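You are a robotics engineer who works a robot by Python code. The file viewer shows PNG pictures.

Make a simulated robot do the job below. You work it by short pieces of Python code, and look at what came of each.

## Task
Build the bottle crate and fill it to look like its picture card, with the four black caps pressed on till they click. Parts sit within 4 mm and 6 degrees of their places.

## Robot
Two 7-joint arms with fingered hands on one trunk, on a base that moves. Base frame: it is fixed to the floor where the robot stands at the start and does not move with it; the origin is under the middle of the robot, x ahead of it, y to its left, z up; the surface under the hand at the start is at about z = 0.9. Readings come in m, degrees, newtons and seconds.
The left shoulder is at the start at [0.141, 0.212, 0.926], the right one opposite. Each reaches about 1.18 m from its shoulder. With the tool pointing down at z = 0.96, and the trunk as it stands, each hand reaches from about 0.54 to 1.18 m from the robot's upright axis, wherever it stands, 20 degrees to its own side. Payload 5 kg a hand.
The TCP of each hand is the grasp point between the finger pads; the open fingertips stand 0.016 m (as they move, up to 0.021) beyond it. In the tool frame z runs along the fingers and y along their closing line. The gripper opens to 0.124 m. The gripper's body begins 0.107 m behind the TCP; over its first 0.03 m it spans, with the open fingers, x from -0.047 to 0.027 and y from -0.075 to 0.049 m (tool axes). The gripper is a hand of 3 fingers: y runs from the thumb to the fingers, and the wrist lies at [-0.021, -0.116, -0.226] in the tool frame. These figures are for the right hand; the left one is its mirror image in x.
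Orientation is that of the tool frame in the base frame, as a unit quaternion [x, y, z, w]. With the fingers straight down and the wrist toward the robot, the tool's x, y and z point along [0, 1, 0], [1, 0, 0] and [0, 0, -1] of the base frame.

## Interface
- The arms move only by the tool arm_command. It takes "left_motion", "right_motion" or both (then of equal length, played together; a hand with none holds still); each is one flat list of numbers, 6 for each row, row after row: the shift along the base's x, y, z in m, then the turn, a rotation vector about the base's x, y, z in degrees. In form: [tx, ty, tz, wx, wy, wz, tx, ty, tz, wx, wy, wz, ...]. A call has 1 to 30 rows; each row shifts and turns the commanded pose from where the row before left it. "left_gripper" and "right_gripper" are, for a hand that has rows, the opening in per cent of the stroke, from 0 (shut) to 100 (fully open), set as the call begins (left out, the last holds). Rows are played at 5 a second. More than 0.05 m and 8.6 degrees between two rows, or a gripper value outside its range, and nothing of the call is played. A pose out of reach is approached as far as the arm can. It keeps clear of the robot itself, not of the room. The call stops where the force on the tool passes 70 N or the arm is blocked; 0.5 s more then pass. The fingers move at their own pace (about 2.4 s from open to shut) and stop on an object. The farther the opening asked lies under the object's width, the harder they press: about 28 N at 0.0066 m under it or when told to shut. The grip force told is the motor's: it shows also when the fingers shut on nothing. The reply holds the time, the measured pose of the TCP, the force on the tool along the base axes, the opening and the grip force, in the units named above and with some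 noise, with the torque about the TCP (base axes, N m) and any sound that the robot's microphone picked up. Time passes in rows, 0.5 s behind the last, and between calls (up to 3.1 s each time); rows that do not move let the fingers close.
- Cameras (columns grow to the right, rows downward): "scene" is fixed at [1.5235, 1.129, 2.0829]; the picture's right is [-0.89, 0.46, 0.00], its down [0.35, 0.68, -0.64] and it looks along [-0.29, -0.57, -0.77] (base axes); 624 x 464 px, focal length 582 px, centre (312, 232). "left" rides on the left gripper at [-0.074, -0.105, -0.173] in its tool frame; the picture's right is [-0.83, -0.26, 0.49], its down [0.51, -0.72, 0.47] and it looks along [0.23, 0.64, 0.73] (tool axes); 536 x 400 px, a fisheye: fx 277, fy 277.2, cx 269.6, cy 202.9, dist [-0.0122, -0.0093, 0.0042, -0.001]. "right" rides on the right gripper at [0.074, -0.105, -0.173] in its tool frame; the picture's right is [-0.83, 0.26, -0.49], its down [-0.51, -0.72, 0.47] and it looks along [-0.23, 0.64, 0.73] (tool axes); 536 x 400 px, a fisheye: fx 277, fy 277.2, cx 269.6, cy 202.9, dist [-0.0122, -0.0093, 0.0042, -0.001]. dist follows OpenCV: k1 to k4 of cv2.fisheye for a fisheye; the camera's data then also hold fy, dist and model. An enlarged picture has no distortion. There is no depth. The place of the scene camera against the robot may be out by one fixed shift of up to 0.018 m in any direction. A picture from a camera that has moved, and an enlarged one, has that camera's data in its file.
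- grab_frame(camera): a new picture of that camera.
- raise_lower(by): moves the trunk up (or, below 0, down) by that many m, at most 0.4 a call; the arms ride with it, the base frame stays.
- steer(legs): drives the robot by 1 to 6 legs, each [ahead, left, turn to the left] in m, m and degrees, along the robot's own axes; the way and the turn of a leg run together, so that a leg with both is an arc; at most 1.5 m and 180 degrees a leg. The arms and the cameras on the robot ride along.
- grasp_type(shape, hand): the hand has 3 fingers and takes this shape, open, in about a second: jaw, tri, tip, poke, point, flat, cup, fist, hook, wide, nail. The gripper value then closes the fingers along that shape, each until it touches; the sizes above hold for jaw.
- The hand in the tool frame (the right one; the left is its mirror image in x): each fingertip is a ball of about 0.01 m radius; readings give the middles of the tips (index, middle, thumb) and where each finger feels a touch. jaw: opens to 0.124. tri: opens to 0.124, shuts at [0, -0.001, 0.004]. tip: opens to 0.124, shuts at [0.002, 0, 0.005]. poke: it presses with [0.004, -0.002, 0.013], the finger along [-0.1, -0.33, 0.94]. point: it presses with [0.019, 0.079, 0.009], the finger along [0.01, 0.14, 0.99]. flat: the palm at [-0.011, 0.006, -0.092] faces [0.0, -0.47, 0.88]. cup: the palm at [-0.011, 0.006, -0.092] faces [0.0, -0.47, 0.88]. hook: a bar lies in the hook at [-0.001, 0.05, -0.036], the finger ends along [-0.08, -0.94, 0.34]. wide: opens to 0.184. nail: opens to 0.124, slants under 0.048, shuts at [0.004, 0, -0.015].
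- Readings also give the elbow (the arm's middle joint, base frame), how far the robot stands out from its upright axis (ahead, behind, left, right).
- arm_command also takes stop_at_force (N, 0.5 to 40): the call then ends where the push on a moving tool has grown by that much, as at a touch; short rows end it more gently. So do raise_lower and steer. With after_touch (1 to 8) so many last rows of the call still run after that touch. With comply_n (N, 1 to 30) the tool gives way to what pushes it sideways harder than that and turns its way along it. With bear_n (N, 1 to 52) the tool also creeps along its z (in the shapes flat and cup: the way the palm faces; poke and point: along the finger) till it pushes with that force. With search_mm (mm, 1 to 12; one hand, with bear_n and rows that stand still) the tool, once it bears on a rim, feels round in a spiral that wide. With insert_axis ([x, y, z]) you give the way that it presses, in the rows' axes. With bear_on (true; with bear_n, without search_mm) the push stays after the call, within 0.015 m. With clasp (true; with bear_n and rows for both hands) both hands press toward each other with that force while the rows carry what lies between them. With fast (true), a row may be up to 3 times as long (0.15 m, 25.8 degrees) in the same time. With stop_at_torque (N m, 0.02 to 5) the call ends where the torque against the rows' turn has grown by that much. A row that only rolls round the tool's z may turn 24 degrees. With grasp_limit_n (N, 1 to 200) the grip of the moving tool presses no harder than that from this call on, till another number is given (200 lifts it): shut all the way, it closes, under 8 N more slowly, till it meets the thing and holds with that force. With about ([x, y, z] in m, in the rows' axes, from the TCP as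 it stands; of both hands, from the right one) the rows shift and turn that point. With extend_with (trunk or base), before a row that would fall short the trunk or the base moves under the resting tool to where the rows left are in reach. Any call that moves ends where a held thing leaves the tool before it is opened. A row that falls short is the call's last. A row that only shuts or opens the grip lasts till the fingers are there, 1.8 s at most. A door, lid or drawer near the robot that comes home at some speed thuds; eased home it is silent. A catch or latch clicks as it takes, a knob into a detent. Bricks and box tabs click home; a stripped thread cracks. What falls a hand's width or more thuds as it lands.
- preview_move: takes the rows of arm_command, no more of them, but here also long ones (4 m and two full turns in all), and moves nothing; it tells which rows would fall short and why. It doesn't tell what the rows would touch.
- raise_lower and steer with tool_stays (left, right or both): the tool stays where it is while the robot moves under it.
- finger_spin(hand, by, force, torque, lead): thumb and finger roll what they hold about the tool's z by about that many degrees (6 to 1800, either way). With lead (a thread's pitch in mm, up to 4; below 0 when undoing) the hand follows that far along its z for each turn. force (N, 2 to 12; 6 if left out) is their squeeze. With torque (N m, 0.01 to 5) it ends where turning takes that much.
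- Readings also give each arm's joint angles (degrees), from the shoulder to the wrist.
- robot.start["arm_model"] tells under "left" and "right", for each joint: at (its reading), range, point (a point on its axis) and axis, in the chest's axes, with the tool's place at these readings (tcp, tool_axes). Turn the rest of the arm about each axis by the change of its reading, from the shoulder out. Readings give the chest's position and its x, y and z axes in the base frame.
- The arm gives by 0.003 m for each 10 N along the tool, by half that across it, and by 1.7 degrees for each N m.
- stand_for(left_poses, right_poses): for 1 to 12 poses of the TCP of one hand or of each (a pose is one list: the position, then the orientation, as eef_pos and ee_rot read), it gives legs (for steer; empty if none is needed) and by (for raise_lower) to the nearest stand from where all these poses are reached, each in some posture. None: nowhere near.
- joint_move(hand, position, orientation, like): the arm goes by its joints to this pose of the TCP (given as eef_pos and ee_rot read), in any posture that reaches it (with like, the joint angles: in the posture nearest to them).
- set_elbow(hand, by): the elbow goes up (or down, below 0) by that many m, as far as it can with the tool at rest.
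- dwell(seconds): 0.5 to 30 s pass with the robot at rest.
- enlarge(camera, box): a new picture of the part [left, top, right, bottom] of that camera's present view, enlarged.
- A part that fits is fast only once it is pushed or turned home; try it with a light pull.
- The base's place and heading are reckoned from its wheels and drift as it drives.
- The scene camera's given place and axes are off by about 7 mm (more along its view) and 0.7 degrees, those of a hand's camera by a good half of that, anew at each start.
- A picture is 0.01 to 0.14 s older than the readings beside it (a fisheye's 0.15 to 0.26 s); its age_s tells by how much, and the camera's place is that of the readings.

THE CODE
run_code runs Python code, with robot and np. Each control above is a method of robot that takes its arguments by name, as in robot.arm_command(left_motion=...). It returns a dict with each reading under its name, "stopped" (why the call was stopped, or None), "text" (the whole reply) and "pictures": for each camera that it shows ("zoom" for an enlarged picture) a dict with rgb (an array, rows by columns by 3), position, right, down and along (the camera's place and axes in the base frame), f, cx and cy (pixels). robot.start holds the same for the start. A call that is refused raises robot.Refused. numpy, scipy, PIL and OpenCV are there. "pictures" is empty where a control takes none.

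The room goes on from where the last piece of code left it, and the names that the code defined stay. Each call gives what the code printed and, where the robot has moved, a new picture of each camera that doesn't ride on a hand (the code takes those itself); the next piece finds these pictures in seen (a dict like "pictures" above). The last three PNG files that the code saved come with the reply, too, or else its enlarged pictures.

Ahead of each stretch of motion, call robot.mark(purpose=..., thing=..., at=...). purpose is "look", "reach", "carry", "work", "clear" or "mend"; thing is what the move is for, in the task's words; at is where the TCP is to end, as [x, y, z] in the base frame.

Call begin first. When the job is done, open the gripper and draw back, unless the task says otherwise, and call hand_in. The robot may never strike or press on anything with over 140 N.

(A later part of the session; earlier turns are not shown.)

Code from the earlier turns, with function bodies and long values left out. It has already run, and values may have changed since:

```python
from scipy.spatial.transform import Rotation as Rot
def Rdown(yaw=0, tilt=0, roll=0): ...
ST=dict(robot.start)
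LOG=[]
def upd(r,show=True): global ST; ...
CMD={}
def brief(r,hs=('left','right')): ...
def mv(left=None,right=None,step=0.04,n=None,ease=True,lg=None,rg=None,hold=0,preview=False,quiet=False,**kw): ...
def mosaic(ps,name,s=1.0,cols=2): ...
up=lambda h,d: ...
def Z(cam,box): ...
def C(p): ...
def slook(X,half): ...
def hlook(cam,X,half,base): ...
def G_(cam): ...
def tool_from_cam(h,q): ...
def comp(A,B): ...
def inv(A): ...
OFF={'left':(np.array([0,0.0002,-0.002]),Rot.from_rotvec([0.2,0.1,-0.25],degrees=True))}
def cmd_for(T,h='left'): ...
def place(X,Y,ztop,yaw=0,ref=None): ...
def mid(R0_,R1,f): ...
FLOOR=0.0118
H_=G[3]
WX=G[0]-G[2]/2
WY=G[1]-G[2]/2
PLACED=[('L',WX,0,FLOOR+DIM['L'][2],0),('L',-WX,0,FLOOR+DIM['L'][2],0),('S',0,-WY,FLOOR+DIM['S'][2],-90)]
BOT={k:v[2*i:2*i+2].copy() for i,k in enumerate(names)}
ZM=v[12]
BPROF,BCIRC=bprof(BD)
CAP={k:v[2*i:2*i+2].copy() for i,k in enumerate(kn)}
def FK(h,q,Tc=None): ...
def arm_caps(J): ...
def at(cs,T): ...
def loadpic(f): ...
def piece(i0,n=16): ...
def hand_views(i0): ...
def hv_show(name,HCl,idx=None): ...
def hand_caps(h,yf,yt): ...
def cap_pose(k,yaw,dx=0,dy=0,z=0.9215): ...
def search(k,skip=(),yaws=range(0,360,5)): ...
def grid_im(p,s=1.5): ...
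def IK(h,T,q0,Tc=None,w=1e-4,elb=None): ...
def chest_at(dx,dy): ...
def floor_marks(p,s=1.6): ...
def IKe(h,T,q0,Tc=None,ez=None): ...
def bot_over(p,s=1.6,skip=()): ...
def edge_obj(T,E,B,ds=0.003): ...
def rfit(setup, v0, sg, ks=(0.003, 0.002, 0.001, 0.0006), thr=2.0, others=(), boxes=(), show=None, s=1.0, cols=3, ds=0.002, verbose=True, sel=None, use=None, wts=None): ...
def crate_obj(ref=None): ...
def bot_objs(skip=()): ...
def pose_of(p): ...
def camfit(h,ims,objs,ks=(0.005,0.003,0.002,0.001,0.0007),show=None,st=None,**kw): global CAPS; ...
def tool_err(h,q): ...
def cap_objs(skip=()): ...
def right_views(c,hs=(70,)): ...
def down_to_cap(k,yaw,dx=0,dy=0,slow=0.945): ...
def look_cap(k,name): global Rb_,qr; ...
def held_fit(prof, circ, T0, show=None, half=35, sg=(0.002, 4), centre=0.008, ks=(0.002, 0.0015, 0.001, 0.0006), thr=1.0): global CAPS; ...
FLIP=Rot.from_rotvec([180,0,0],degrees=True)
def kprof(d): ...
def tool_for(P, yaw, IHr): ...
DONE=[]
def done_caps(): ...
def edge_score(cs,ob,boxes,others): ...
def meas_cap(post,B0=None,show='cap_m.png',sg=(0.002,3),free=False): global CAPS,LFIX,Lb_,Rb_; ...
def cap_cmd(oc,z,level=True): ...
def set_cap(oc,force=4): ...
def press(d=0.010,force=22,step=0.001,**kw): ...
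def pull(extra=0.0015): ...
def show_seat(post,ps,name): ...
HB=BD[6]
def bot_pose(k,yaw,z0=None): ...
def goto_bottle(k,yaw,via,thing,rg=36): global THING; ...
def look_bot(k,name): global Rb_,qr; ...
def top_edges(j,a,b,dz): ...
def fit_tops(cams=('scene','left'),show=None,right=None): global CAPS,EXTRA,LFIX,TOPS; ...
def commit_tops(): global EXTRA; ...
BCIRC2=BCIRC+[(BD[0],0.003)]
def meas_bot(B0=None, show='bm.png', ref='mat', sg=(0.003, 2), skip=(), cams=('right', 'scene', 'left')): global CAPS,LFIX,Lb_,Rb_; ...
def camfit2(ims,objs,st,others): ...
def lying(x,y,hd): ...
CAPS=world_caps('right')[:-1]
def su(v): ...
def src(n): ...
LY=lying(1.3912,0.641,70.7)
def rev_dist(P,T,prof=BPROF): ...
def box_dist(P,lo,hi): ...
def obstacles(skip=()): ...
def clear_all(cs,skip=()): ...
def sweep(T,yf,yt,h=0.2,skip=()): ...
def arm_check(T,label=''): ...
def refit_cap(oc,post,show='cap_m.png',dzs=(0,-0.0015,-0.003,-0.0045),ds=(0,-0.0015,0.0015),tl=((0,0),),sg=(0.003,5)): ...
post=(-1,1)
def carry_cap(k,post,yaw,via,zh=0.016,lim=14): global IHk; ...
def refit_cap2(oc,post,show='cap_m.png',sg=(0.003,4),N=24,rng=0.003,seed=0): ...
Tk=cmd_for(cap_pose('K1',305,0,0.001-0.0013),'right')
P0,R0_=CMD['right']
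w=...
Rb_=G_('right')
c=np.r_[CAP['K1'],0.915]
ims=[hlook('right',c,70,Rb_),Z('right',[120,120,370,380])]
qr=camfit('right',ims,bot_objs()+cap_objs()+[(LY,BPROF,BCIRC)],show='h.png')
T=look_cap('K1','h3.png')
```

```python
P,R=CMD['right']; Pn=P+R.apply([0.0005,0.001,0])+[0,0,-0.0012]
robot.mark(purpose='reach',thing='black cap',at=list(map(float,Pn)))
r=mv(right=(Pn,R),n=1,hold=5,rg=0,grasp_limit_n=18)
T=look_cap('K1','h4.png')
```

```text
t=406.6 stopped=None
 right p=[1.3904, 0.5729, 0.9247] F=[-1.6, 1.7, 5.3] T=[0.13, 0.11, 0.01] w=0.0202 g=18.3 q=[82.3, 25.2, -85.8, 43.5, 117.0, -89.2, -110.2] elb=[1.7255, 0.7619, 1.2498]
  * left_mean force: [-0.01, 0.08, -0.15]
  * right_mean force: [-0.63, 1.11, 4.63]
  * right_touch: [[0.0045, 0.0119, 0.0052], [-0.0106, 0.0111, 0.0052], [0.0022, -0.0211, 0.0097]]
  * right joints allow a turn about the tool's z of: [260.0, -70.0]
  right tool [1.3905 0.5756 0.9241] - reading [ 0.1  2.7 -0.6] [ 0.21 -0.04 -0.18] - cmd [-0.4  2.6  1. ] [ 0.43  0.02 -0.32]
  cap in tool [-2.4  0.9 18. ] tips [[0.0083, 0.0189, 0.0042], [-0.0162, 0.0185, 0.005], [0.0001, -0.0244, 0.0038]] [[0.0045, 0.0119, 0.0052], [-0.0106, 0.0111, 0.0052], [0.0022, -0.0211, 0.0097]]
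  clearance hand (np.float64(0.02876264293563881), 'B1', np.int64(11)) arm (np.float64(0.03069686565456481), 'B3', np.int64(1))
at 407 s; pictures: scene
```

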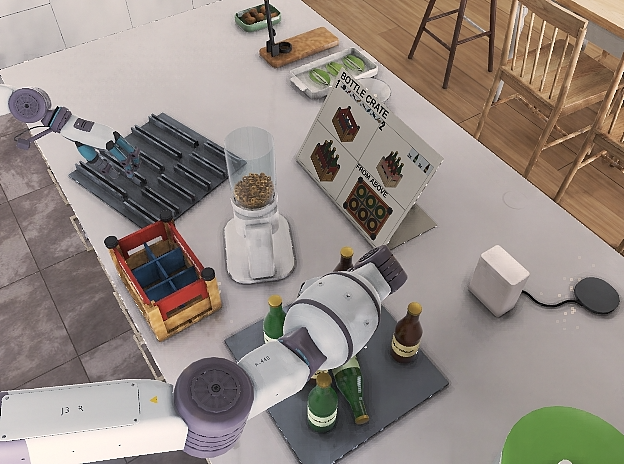

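View /workdir/runs/start0/h4.png

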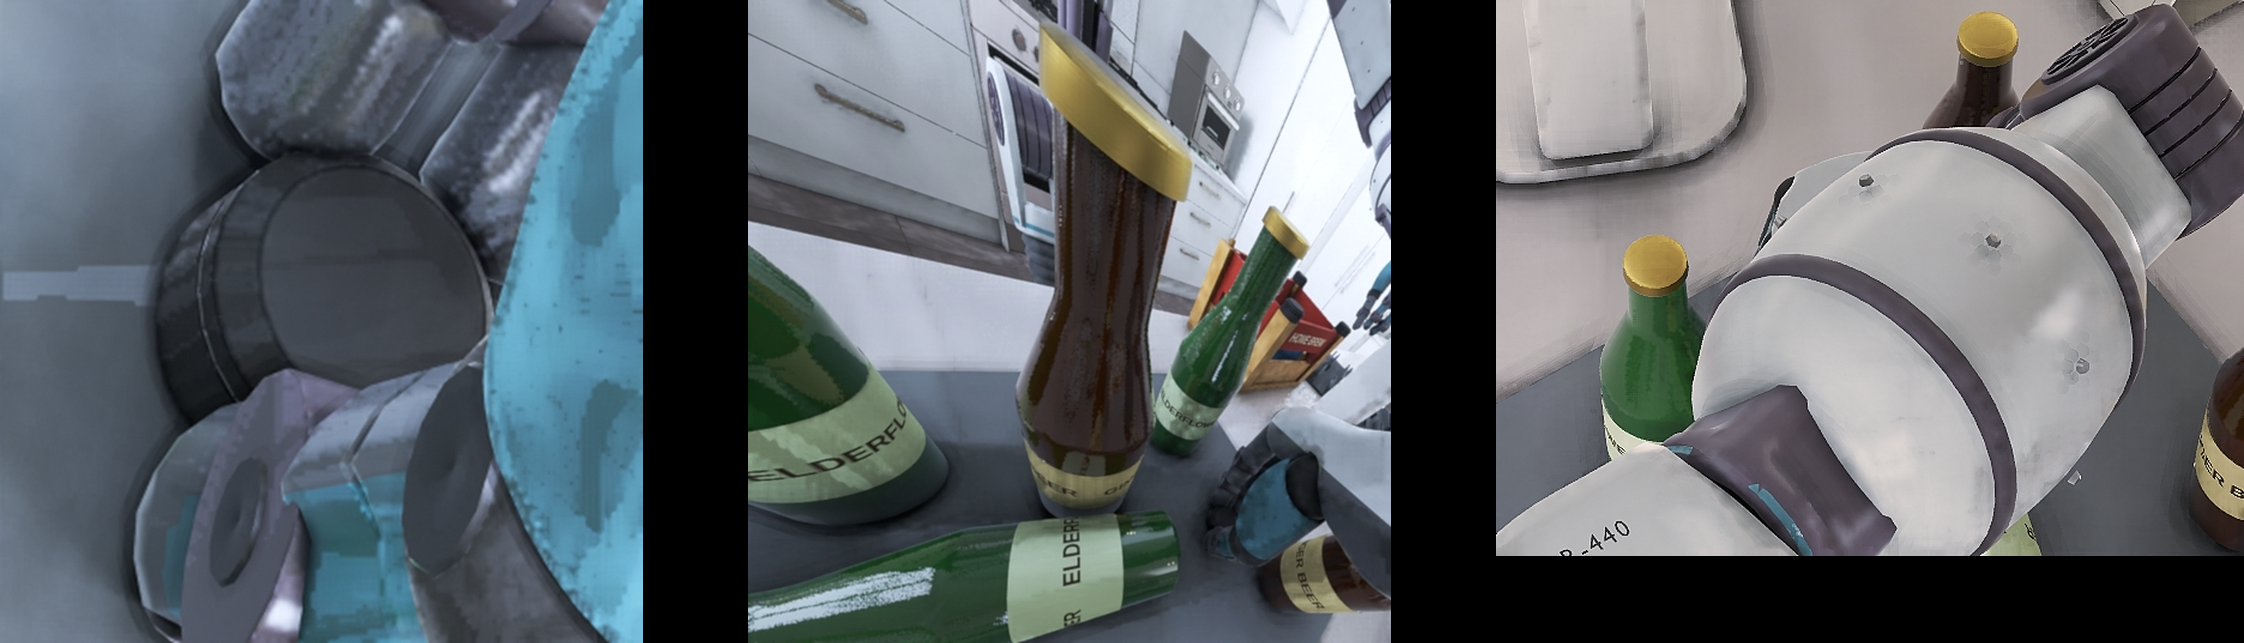

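```python
post=(-1,-1)
IHk=(np.array([-0.003,-0.002,0.017]),FLIP)
Th=cmd_for(tool_for(place(post[0]*WX,post[1]*WY,H_+0.016)[0],212,IHk),'right'); P0,R0_=CMD['right']
robot.mark(purpose='carry',thing='black cap',at=list(map(float,Th[0])))
r=mv(right=(P0+[0,0,0.016],R0_),n=2,grasp_limit_n=14)
if not r['stopped'] and r['right_width']>0.016 and r.get('right_touch') and all(t is not None for t in r['right_touch']):
    CAP.pop('K1',None)
    via=[(P0+[0.0,0,0.09],0),(P0+[0.003,-0.003,0.17],0),(np.array([1.42,0.56,1.135]),0.1),(np.array([1.55,0.50,1.145]),0.5),(np.array([1.67,0.42,1.115]),0.92)]
    r=mv(right=[(np.array(p),mid(R0_,Th[1],f)) for p,f in via]+[(Th[0]+[0,0,0.02],Th[1]),Th],step=0.04)
    if not r['stopped']:
        oc=meas_cap(post,show='cap_m.png'); oc=refit_cap2(oc,post)
```

```text
t=407.5 stopped=None
 right p=[1.3899, 0.5744, 0.94] F=[0.8, -0.7, 0.0] T=[-0.01, -0.02, -0.02] w=0.0188 g=10.1 q=[83.0, 25.8, -85.1, 44.8, 117.0, -90.0, -109.1] elb=[1.7248, 0.7673, 1.2585]
  * right_touch: [[0.0048, 0.0125, 0.0051], [-0.0115, 0.0116, 0.0053], [-0.0011, -0.0152, 0.0048]]
  * right joints allow a turn about the tool's z of: [260.0, -70.0]
t=412.1 stopped=None
 right p=[1.7071, 0.3887, 1.0587] F=[-0.3, 0.2, -0.5] T=[0.01, 0.01, -0.02] w=0.0189 g=14.4 q=[90.3, 45.5, -95.6, 138.5, 43.4, -71.0, 69.0] elb=[1.7983, 0.911, 1.3152]
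  * right_touch: [[0.0039, 0.0131, 0.0047], [-0.0132, 0.011, 0.0045], [-0.0005, -0.0147, 0.0057]]
  * right joints allow a turn about the tool's z of: [100.0, -240.0]
  crate moved [-0. -0.  0.] left cam [-0.2 -1.  -0.3] [-0.01 -0.04  0.03]
  right tool [1.7099 0.3889 1.0591] - reading [2.8 0.2 0.4] [-0.1  -0.26 -0.23] - cmd [ 2.7  0.4 -0.2] [-0.1  -0.26 -0.48]
  fit [(0, 0, 73, 0.08), (1, 0, 75, 0.09)]
  score 212 cap - post (mm) [-1.3  -2.78 16.96] lean [0.26 0.01] in tool [-2.7  0.7 16.8] [ 0.3 -0.4]
    215 [-0.   -0.    0.    0.09  0.06]
    214 [-0.   -0.    0.    0.06  0.02]
    214 [-0.   -0.    0.    0.13  0.06]
    214 [-0.   -0.    0.    0.06  0.03]
    212 [-0.   -0.    0.    0.09  0.06]
    212 [-0.   -0.    0.    0.07  0.01]
  fit [(0, 0, 73, 0.09), (1, 0, 75, 0.09)]
  cap - post (mm) [-1.3  -2.79 16.96] lean [ 0.28 -0.06] in tool [-2.7  0.7 16.8] [ 0.4 -0.4]
at 412 s; pictures: scene, cap_m.png
```

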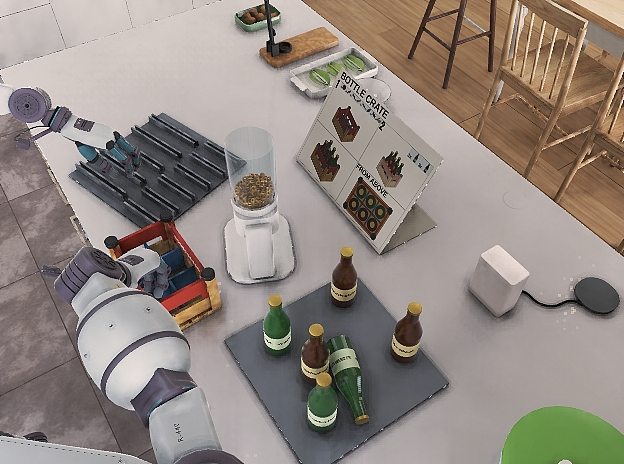

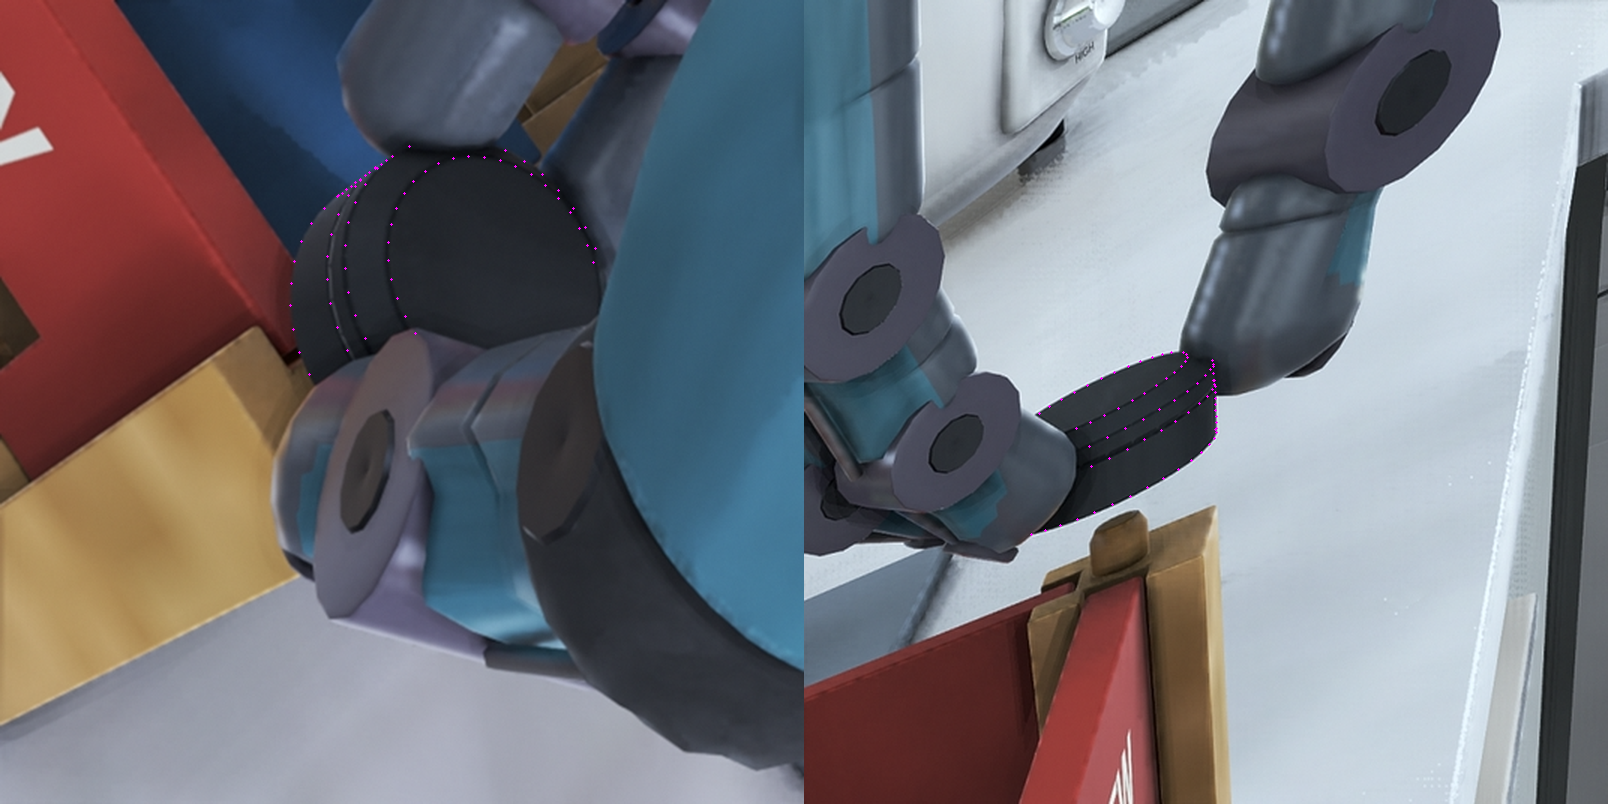

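```python
r=set_cap(oc)
Rb_=G_('right'); Lb_=G_('left'); c=oc['pg']+[0,0,0.005]
show_seat(post,[hlook('right',c,45,Rb_),hlook('left',c,24,Lb_)],'seat.png')
```

```text
t=414.3 stopped=stopped in row 8 (right hand): the force on the tool changed by as much as was asked; the commanded pose now lies on the row's line, as far along as the tool got
 right p=[1.708, 0.3919, 1.0442] F=[1.1, -0.1, 1.2] T=[0.04, 0.01, 0.05] w=0.0193 g=13.8 q=[88.7, 46.0, -96.2, 138.3, 41.4, -70.4, 68.8] elb=[1.8014, 0.9134, 1.3074]
  * right_touch: [[0.0042, 0.0128, 0.0052], [-0.0128, 0.0128, 0.0054], [-0.0015, -0.0143, 0.0055]]
  * right joints allow a turn about the tool's z of: [100.0, -240.0]
  * stopped in row 8 (right hand): the force on the tool changed by as much as was asked; the commanded pose now lies on the row's line, as far along as the tool got
cap bottom over post (mm) 1.90489489580631
at 414 s; pictures: scene, seat.png
```

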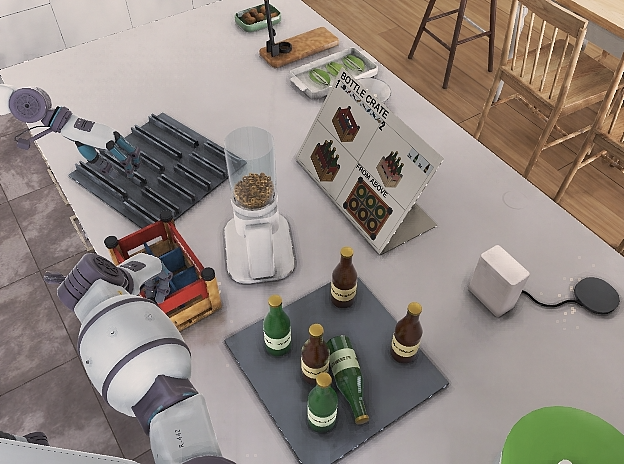

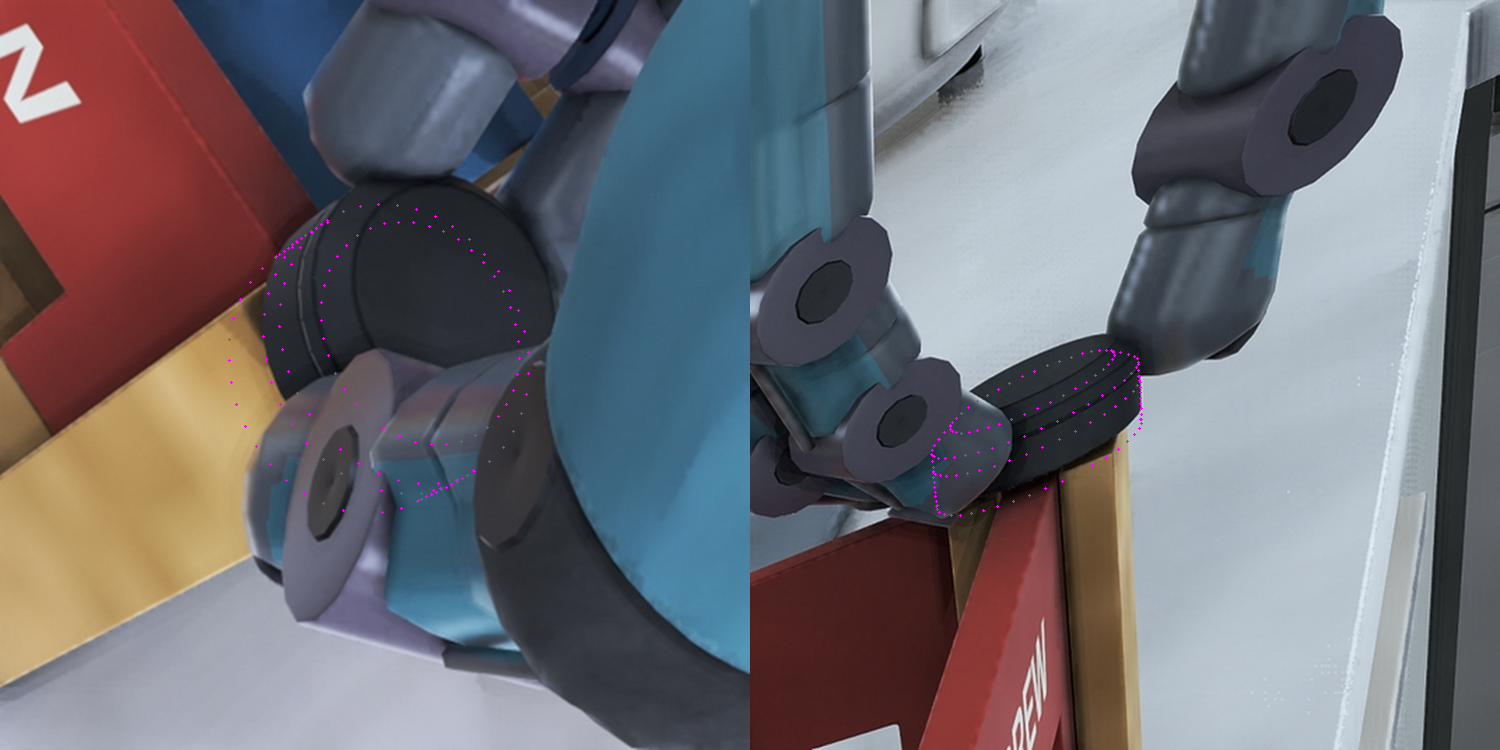

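```python
print([(L['t'],L.get('stopped') and L['stopped'][:20],L['right_eef_pos'],L['right_width']) for L in LOG[-3:]]); print(DONE,post,CMD['right'][0],CAP)
```

```text
[(407.5, None, [1.3899, 0.5744, 0.94], 0.0188), (412.1, None, [1.7071, 0.3887, 1.0587], 0.0189), (414.3, 'stopped in row 8 (ri', [1.708, 0.3919, 1.0442], 0.0193)]
[(1, 1), (1, -1), (-1, 1)] (-1, -1) [1.7084 0.3913 1.0442] {}
at 414 s; pictures: none, as the robot has not moved
```

```python
r=press(0.009,20,grasp_limit_n=24)
Lb_=G_('left'); im1=hlook('left',c,24,Lb_)
if 'snap' in r['text']:
    r=pull(0.0025)
Rb_=G_('right'); Lb_=G_('left')
show_seat(post,[im1,hlook('left',c,24,Lb_)],'seat.png')
```

```text
t=416.3 stopped=None
 right p=[1.7091, 0.3904, 1.0419] F=[3.4, -1.1, 15.9] T=[0.0, -0.02, 0.03] w=0.0192 g=24.1 q=[88.2, 45.9, -96.2, 138.0, 40.9, -70.1, 68.6] elb=[1.8029, 0.9108, 1.3056]
  * right_touch: [[0.004, 0.013, 0.0035], [-0.0128, 0.0113, 0.0055], [-0.0017, -0.015, 0.0039]]
  * right joints allow a turn about the tool's z of: [100.0, -240.0]
  * heard: snap
t=417.2 stopped=None
 right p=[1.7077, 0.3912, 1.0432] F=[-0.7, -2.8, -3.8] T=[0.01, -0.04, -0.02] w=0.0182 g=23.4 q=[88.4, 46.1, -95.9, 138.2, 41.4, -70.5, 68.5] elb=[1.8015, 0.9128, 1.3056]
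  * left_mean force: [0.16, -0.08, -0.05]
  * right_mean force: [0.34, -1.68, -3.42]
  * right_touch: [[0.0039, 0.0131, 0.0045], [-0.0122, 0.0123, 0.0046], [-0.0008, -0.0154, 0.0056]]
  * right joints allow a turn about the tool's z of: [100.0, -240.0]
at 417 s; pictures: scene, seat.png
```

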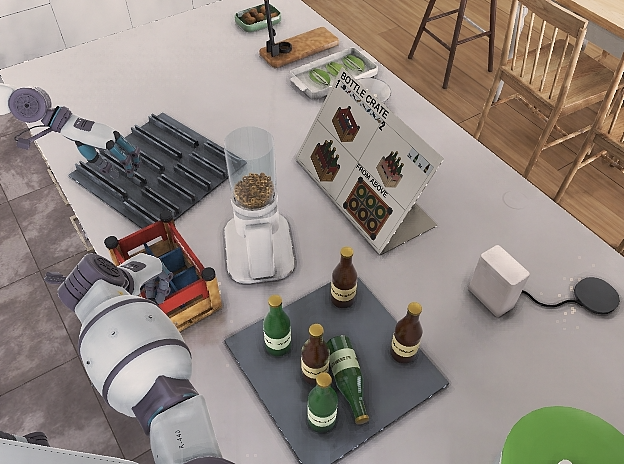

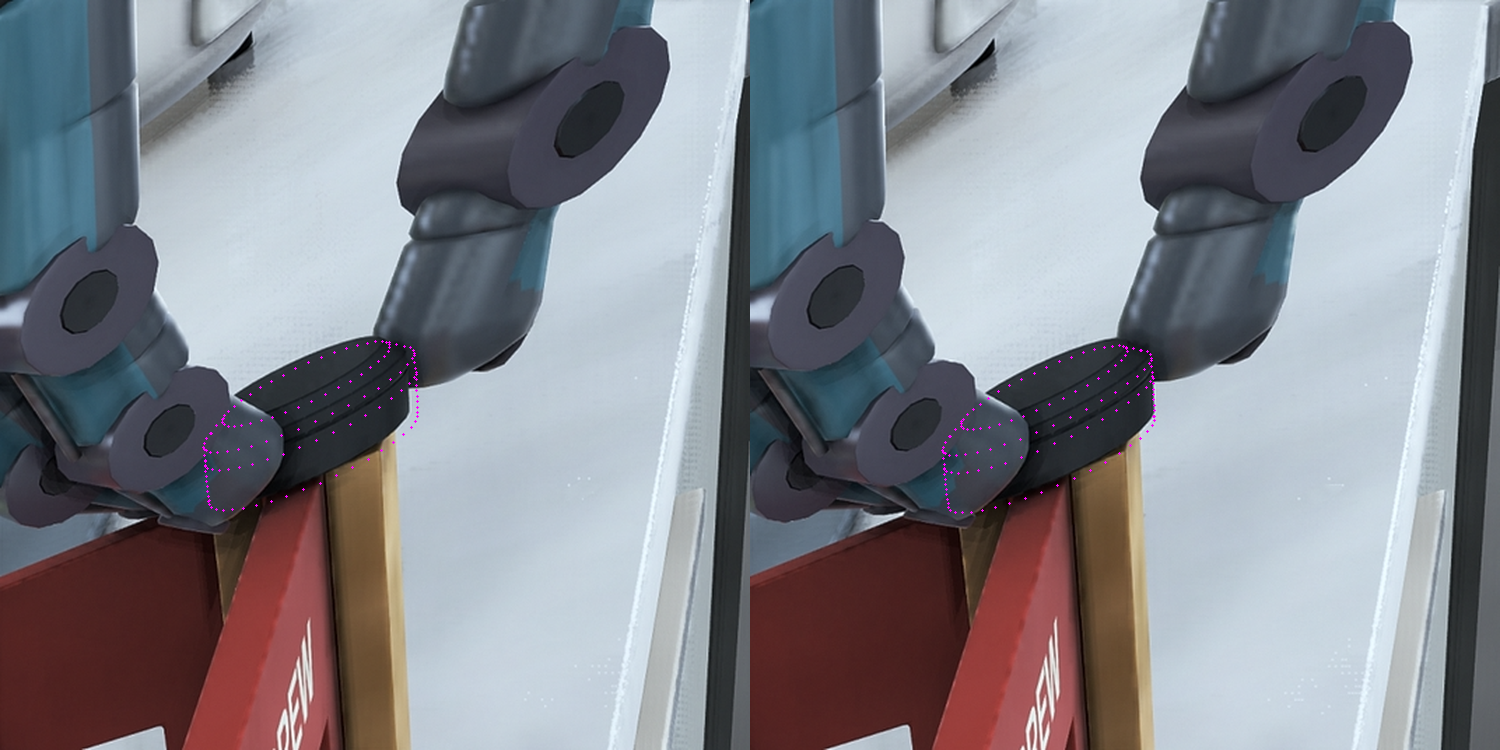

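```python
DONE.append(post)
P0,R0_=CMD['right']; robot.mark(purpose='clear',thing='black cap',at=list(map(float,P0+[0,0,0.02])))
r=mv(right=up('right',[0,0,-0.002]),n=1,rg=36,hold=2)
print(PLACED)
CELL={(i,j):np.array([i*0.0347,{1:0.0692,0:0.001,-1:-0.0682}[j]]) for i in(1,-1) for j in(1,0,-1)}
IHb=(np.array([-0.003,0.001,0.178]),FLIP); q0=np.array(ST['right_joint angles'])
for cell in CELL:
    for yaw in(180,200):
        s='%s %d'%(cell,yaw)
        for zb in(0.16,FLOOR):
            T=tool_for(place(*CELL[cell],zb)[0],yaw,IHb); q,e=IKe('right',T,q0,ez=1.30+0.5*zb); J,_=FK('right',q); s+='  | %s e=%.4f q %s elb %.2f'%(T[0].round(3),e,q.round(0),J[3][2])
        print(s)
for k in BOT:
    s=k
    for dz in(0,0.16,0.21):
        T=tool_for(np.r_[BOT[k],ZM+dz],185,IHb); q,e=IKe('right',T,q0,ez=1.30+0.5*dz); s+='  | e=%.4f q %s'%(e,q.round(0))
    print(s)
```

```text
t=418.3 stopped=None
 right p=[1.708, 0.3922, 1.0434] F=[-1.4, -0.6, 0.0] T=[0.02, 0.03, -0.02] w=0.0341 g=0.1 q=[88.2, 46.0, -96.0, 138.2, 41.2, -70.4, 68.6] elb=[1.8015, 0.9128, 1.3056]
  * left_mean force: [-0.07, -0.01, -0.15]
  * right_mean force: [-0.63, -0.28, 0.6]
  * right joints allow a turn about the tool's z of: [100.0, -240.0]
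[('L', np.float64(0.06954609804537362), 0, 0.054599999999999996, 0), ('L', np.float64(-0.06954609804537362), 0, 0.054599999999999996, 0), ('S', 0, np.float64(-0.1035855183140783), 0.054599999999999996, -90), ('S', 0, np.float64(0.1035855183140783), 0.054599999999999996, -90), ('BL', np.float64(-9.007164850531753e-05), np.float64(0.0016264974935247256), np.float64(0.08377643829398353), -0.08032143249611773), ('BS', np.float64(0.0001724539675227457), np.float64(-0.03297087204657295), np.float64(0.0838941773392564), -89.50149560425162), ('BS', np.float64(0.0002782933496423558), np.float64(0.03512580286014279), np.float64(0.0838717995120888), -89.35707295673315), ('RS', np.float64(1.8417701494388725e-21), np.float64(0.1035772237187196), np.float64(0.12197768893048906), -90), ('RS', np.float64(-6.00187768245108e-20), np.float64(-0.10331521777313621), np.float64(0.12202055030249494), -90), ('RL', np.float64(0.06902950019457359), np.float64(0.0), np.float64(0.12208445550145547), 0), ('RL', np.float64(-0.06973407001422333), np.float64(0.0), np.float64(0.12221574777754768), 0)]
(1, 1) 180  | [1.609 0.216 1.24 ] e=0.0000 q [  99.   13.  -78.  113.   57. -105.   92.] elb 1.38  | [1.609 0.216 1.092] e=0.0000 q [ 91.  15. -89. 114.  46. -97.  96.] elb 1.31
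(1, 1) 200  | [1.61  0.216 1.24 ] e=0.0000 q [ 99.  18. -78. 115.  59. -91.  74.] elb 1.38  | [1.61  0.216 1.092] e=0.0000 q [ 90.  20. -89. 116.  46. -84.  78.] elb 1.31
(1, 0) 180  | [1.608 0.284 1.24 ] e=0.0000 q [  99.   22.  -78.  119.   58. -103.   90.] elb 1.38  | [1.608 0.284 1.092] e=0.0000 q [ 90.  23. -89. 120.  45. -96.  94.] elb 1.31
(1, 0) 200  | [1.609 0.285 1.24 ] e=0.0000 q [ 99.  27. -78. 120.  61. -89.  71.] elb 1.38  | [1.609 0.285 1.092] e=0.0000 q [ 90.  28. -88. 121.  47. -82.  75.] elb 1.31
(1, -1) 180  | [1.607 0.353 1.24 ] e=0.0000 q [  99.   31.  -77.  124.   60. -101.   87.] elb 1.38  | [1.607 0.353 1.092] e=0.0000 q [ 90.  32. -88. 125.  45. -93.  91.] elb 1.31
(1, -1) 200  | [1.608 0.354 1.24 ] e=0.0000 q [ 99.  36. -77. 125.  63. -87.  67.] elb 1.38  | [1.608 0.354 1.092] e=0.0000 q [ 89.  37. -87. 125.  47. -79.  71.] elb 1.31
(-1, 1) 180  | [1.679 0.217 1.24 ] e=0.0000 q [  99.   12.  -77.  121.   59. -110.   99.] elb 1.38  | [1.679 0.217 1.092] e=0.0000 q [  91.   13.  -90.  122.   46. -103.  104.] elb 1.31
(-1, 1) 200  | [1.68  0.218 1.24 ] e=0.0000 q [ 99.  17. -77. 123.  60. -97.  81.] elb 1.38  | [1.68  0.218 1.092] e=0.0000 q [ 90.  19. -90. 124.  45. -89.  85.] elb 1.31
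(-1, 0) 180  | [1.677 0.285 1.24 ] e=0.0000 q [  99.   21.  -77.  127.   61. -109.   98.] elb 1.38  | [1.677 0.285 1.092] e=0.0000 q [  90.   22.  -90.  128.   46. -101.  102.] elb 1.31
(-1, 0) 200  | [1.678 0.286 1.24 ] e=0.0000 q [ 99.  27. -76. 129.  62. -95.  79.] elb 1.38  | [1.678 0.286 1.092] e=0.0000 q [ 90.  28. -89. 130.  45. -87.  82.] elb 1.31
(-1, -1) 180  | [1.676 0.355 1.24 ] e=0.0000 q [  99.   30.  -76.  133.   62. -106.   94.] elb 1.38  | [1.676 0.355 1.092] e=0.0000 q [ 90.  32. -89. 134.  45. -99.  98.] elb 1.31
(-1, -1) 200  | [1.677 0.355 1.24 ] e=0.0000 q [ 99.  36. -76. 134.  64. -92.  75.] elb 1.38  | [1.677 0.355 1.092] e=0.0000 q [ 89.  38. -88. 135.  45. -84.  78.] elb 1.31
B1  | e=0.0000 q [ 87.  37. -80.  82.  56. -64.  45.]  | e=0.0000 q [ 99.  37. -78.  81.  65. -73.  41.]  | e=0.0000 q [102.  36. -77.  80.  67. -76.  39.]
G1  | e=0.0000 q [ 84.  55. -80. 116.  50. -72.  61.]  | e=0.0000 q [ 99.  54. -78. 116.  65. -81.  57.]  | e=0.0000 q [103.  53. -77. 114.  69. -83.  55.]
B2  | e=0.0000 q [ 86.  46. -75.  72.  66. -57.  23.]  | e=0.0000 q [ 99.  46. -77.  71.  73. -67.  21.]  | e=0.0000 q [103.  45. -78.  69.  75. -70.  20.]
B3  | e=0.0000 q [ 80.  62. -75. 110.  55. -65.  48.]  | e=0.0000 q [ 99.  62. -78. 109.  69. -74.  45.]  | e=0.0000 q [104.  61. -79. 108.  73. -77.  43.]
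G3  | e=0.0000 q [ 69.  72. -63. 113.  59. -62.  39.]  | e=0.0000 q [ 99.  73. -78. 113.  73. -71.  37.]  | e=0.0000 q [108.  72. -82. 111.  77. -74.  36.]
at 418 s; pictures: scene
```

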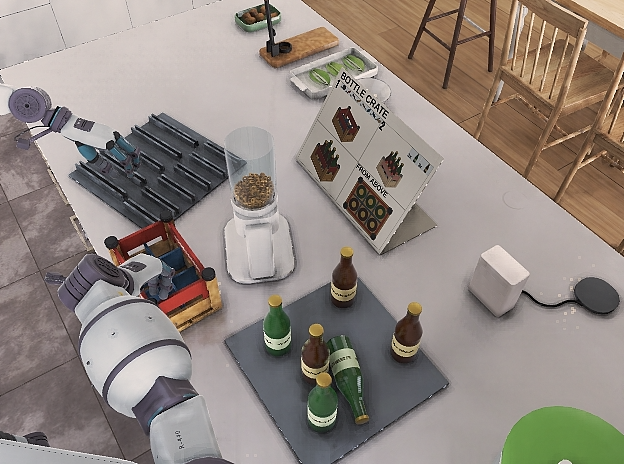

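```python
def bot_pose(k,yaw,z0=None):
    R=Rdown(yaw); return np.r_[BOT[k],(ZM if z0 is None else z0)+HB-0.0105]+R.apply([0.003,-0.001,0]),R
OFF['right']=(np.array([0.002,0.0013,0.0]),OFF['right'][1])
r=goto_bottle('B2',200,lambda P0,Pt:[(P0+[0,0,0.04],0),(np.array([1.66,0.44,1.135]),0.2),(np.array([1.50,0.58,1.16]),0.6),(np.array([1.33,0.70,1.16]),1)],'brown bottle')
def look_bot(k,name):
    global Rb_,qr
    Rb_=G_('right'); c=np.r_[BOT[k],ZM+HB-0.02]
    ims=[hlook('right',c,50,Rb_),hlook('right',c-[0,0,0.1],90,Rb_),Z('right',[20,100,270,380])]
    qr=camfit('right',ims,bot_objs()+[crate_obj()]+([(LY,BPROF,BCIRC)] if LY is not None else []),show=name); T=tool_err('right',qr)
    print('  top in tool',(T[1].inv().apply(np.r_[BOT[k],ZM+HB]-T[0])*1e3).round(1),'tips',ST['right_fingertips'],ST.get('right_touch')); return T
T=look_bot('B2','b.png')
mosaic([slook(np.r_[BOT['B2'],1.06],35)],'b2.png',1.3,1)
```

```text
t=423.3 stopped=None
 right p=[1.2749, 0.7304, 1.0836] F=[0.4, -0.5, -0.3] T=[0.01, 0.0, 0.0] w=0.044 g=0.1 q=[92.5, 46.6, -87.4, 67.4, 85.7, -49.6, 1.5] elb=[1.8017, 0.916, 1.3345]
  * right joints allow a turn about the tool's z of: [130.0, -60.0]
  right tool [1.2759 0.733  1.0855] - reading [1.  2.6 1.9] [0.02 0.27 0.11] - cmd [0.5 1.5 1.8] [0.05 0.52 0.06]
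  top in tool [-2.3 -0.3 -8.7] tips [[0.0077, 0.0312, 0.0043], [-0.0159, 0.0317, 0.0048], [-0.0003, -0.0344, 0.0044]] [[0.0039, 0.0131, 0.0045], [-0.0122, 0.0123, 0.0046], [-0.0008, -0.0154, 0.0056]]
at 423 s; pictures: scene, b.png, b2.png
```

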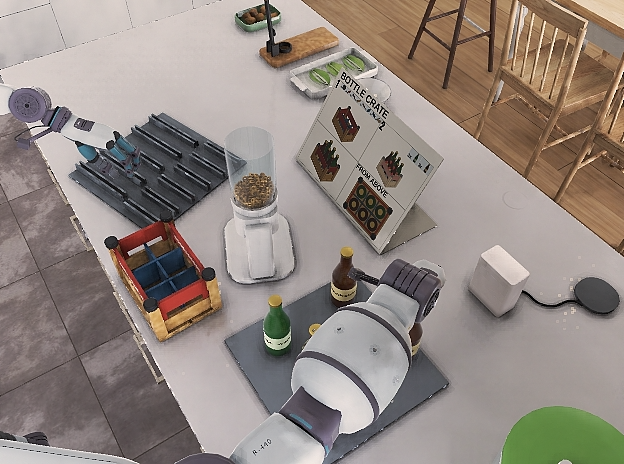

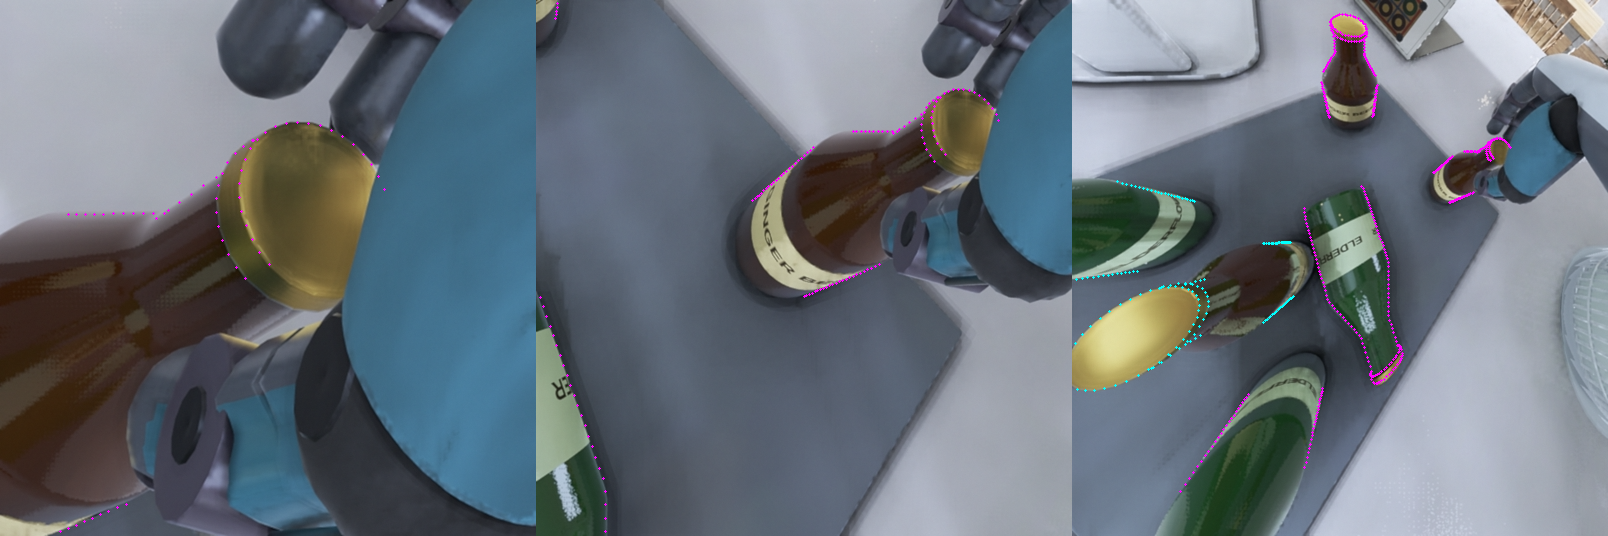

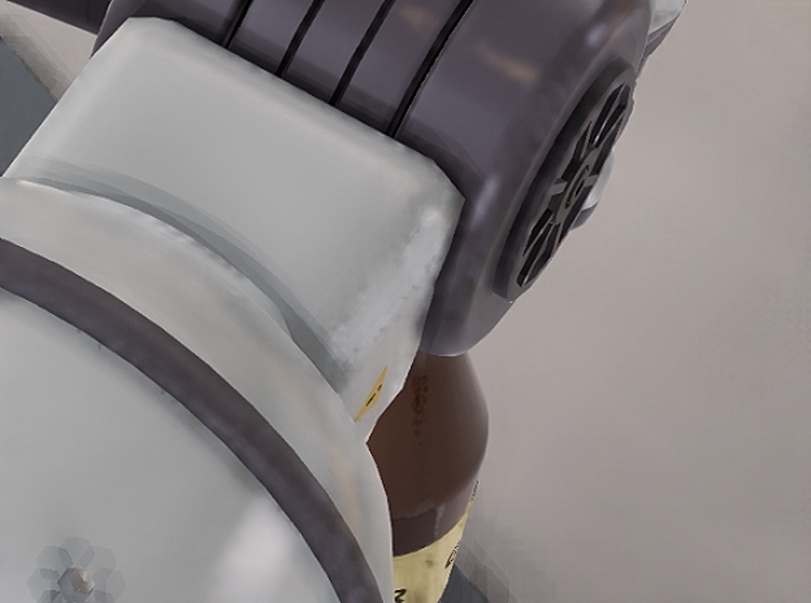

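```python
def crown(p=None,IH=None,show=None):
    # the bottle's pose in the tool from the hand camera alone (tool-fixed camera), for watching drift
    global CAPS
    Rb=G_('right'); Tt=tool_from_cam('right',C(Rb)); IH=IH or IHb; B0=comp(Tt,IH); pt=lambda h:B0[0]+B0[1].apply([0,0,h])
    ims=[C(hlook('right',pt(0.17),45,Rb)),C(hlook('right',pt(0.06),70,Rb))]
    tp=np.array(ST['right_fingertips']); CAPS=at(hand_caps('right',tp[:2,1].mean(),tp[2,1]),Tt)[:-3]; top=pt(HB-0.015)
    def pose(u): R=Rot.from_rotvec([u[3],u[4],0],degrees=True)*B0[1]; return top+u[:3]-R.apply([0,0,HB-0.015]),R
    u=rfit(lambda u:(ims,[(pose(u),BPROF,BCIRC2)]),np.zeros(5),[0.002]*3+[1.5]*2,ks=(0.004,0.002,0.001,0.0007),show=show,s=1.0,cols=2,verbose=False)
    ih=comp(inv(Tt),pose(u)); print('  top in tool',((ih[0]+ih[1].apply([0,0,HB]))*1e3).round(2),'bottom',(ih[0]*1e3).round(1),'sd',(rfit.sd*[1e3,1e3,1e3,1,1]).round(2)); return ih,ims
robot.mark(purpose='reach',thing='brown bottle',at=list(map(float,CMD['right'][0])))
r=mv(right=up('right',[0,0,-0.001]),n=1,hold=5,rg=15,grasp_limit_n=20)
ih1,im1=crown(show='c1.png')
```

```text
t=425.8 stopped=None
 right p=[1.275, 0.731, 1.0825] F=[0.7, 0.4, 1.0] T=[0.0, 0.02, 0.01] w=0.0209 g=7.9 q=[92.4, 46.6, -87.4, 67.2, 85.6, -49.5, 1.4] elb=[1.7982, 0.9139, 1.3355]
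  * left_mean force: [-0.02, -0.25, 0.28]
  * right_mean force: [0.83, 0.2, 0.89]
  * right_touch: [[0.0054, 0.0123, 0.0054], [-0.0099, 0.0121, 0.0035], [-0.001, -0.0113, 0.0028]]
  * right joints allow a turn about the tool's z of: [130.0, -60.0]
  top in tool [ -2.63   2.76 -11.45] bottom [ -2.7  -0.3 176.7] sd [0.15 0.03 0.2  0.02 0.05]
at 426 s; pictures: scene, c1.png
```

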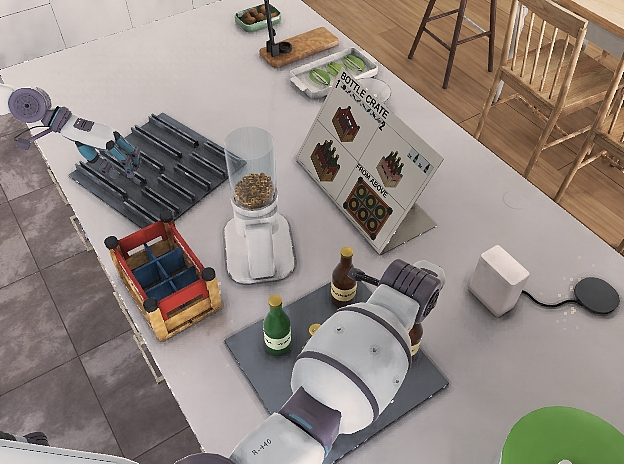

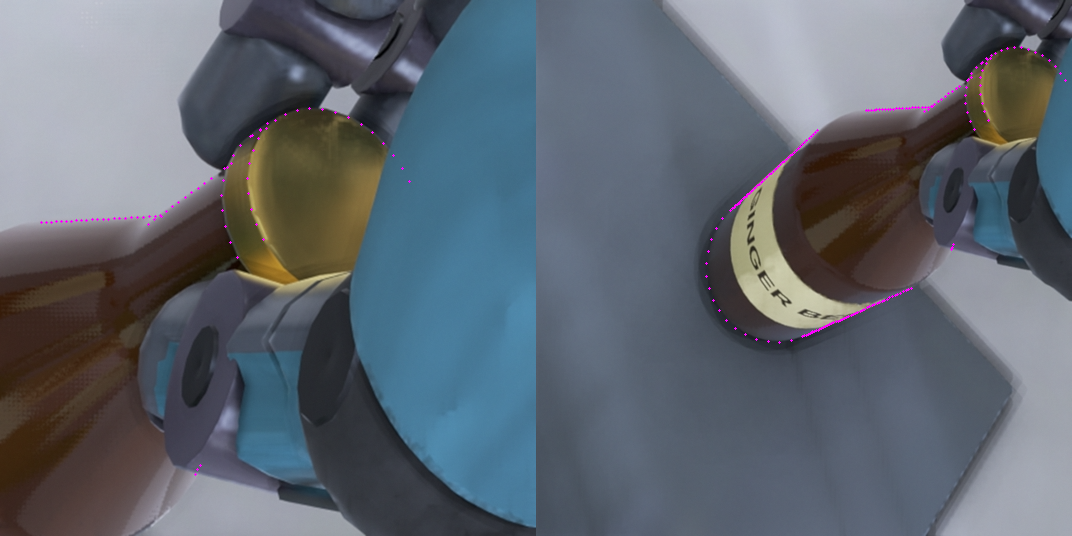

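```python
P,R=CMD['right']; Pn=P+R.apply([0,-0.0025,0])
r=mv(right=(Pn,R),n=1,hold=4,rg=13.2,grasp_limit_n=18)
ih2,im2=crown(IH=ih1)
if 9<r['right_grip_force']<19 and r['right_width']>0.018:
    robot.mark(purpose='carry',thing='brown bottle',at=list(map(float,Pn+[0,0,0.006])))
    r=mv(right=(Pn+[0,0,0.006],R),n=2,hold=2)
    ih3,im3=crown(IH=ih2); mosaic([im2[0],im3[0],im3[1]],'c1.png',1,3)
```

```text
t=427.3 stopped=None
 right p=[1.2766, 0.7323, 1.0836] F=[-1.1, -0.2, 0.7] T=[0.03, 0.04, 0.0] w=0.0182 g=5.1 q=[92.4, 46.9, -87.3, 67.8, 85.5, -49.5, 1.7] elb=[1.8034, 0.92, 1.3368]
  * left_mean force: [0.08, -0.12, -0.16]
  * right_mean force: [-0.05, 0.27, 0.35]
  * right_touch: [[0.0047, 0.0118, 0.0058], [-0.0106, 0.0132, 0.004], [-0.0014, -0.011, 0.0031]]
  * right joints allow a turn about the tool's z of: [140.0, -60.0]
  top in tool [ -2.98   2.6  -10.64] bottom [ -2.1   1.7 177.6] sd [0.15 0.03 0.19 0.02 0.05]
at 427 s; pictures: scene, 1326_zoom.png, 1327_zoom.png
```

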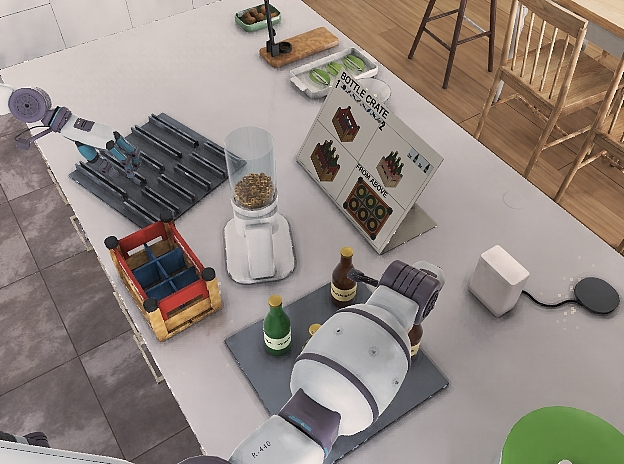

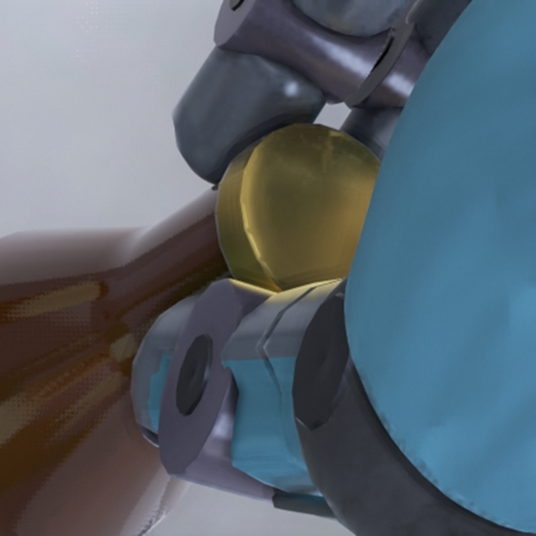

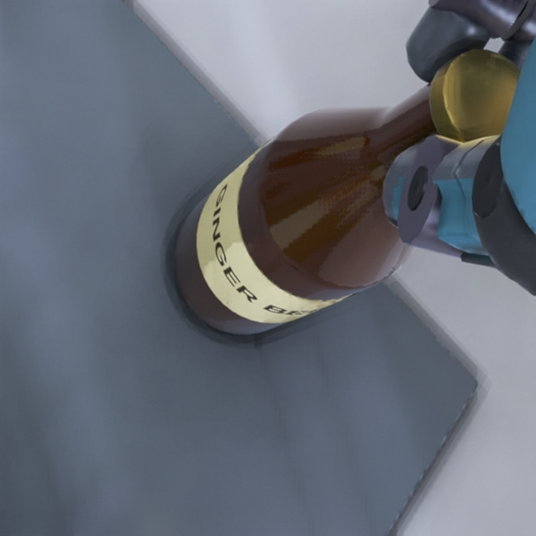

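```python
r=upd(robot.dwell(seconds=1.0),False); brief(r,('right',)); print(r['right_fingertips'])
for L in LOG[-5:]: print(L['t'],L['right_width'],L['right_grip_force'],L['right_fingertips'])
ih2,im2=crown(IH=ih2)
```

```text
t=428.3 stopped=None
 right p=[1.2767, 0.7322, 1.0835] F=[0.3, 0.1, 1.1] T=[0.0, 0.02, -0.01] w=0.0181 g=6.1 q=[92.4, 46.9, -87.3, 67.8, 85.5, -49.5, 1.7] elb=[1.8034, 0.92, 1.3368]
  * left_mean force: [0.11, -0.05, -0.04]
  * right_mean force: [0.07, 0.39, 0.67]
  * right_touch: [[0.0057, 0.012, 0.0049], [-0.0101, 0.0136, 0.0055], [-0.0012, -0.0104, 0.0048]]
[[0.008, 0.0177, 0.0053], [-0.0158, 0.0184, 0.0045], [0.0, -0.0189, 0.0023]]
418.3 0.0341 0.1 [[0.0079, 0.027, 0.0052], [-0.0163, 0.0279, 0.0049], [0.0, -0.0299, 0.0041]]
423.3 0.044 0.1 [[0.0077, 0.0312, 0.0043], [-0.0159, 0.0317, 0.0048], [-0.0003, -0.0344, 0.0044]]
425.8 0.0209 7.9 [[0.0088, 0.019, 0.0049], [-0.0158, 0.0186, 0.0037], [0.0, -0.0189, 0.0023]]
427.3 0.0182 5.1 [[0.0088, 0.019, 0.0049], [-0.0158, 0.0184, 0.0045], [0.0, -0.0189, 0.0023]]
428.3 0.0181 6.1 [[0.008, 0.0177, 0.0053], [-0.0158, 0.0184, 0.0045], [0.0, -0.0189, 0.0023]]
  top in tool [ -2.97   2.45 -10.82] bottom [ -2.5   1.9 177.4] sd [0.15 0.03 0.2  0.02 0.05]
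at 428 s; pictures: scene, 1331_zoom.png, 1332_zoom.png
```

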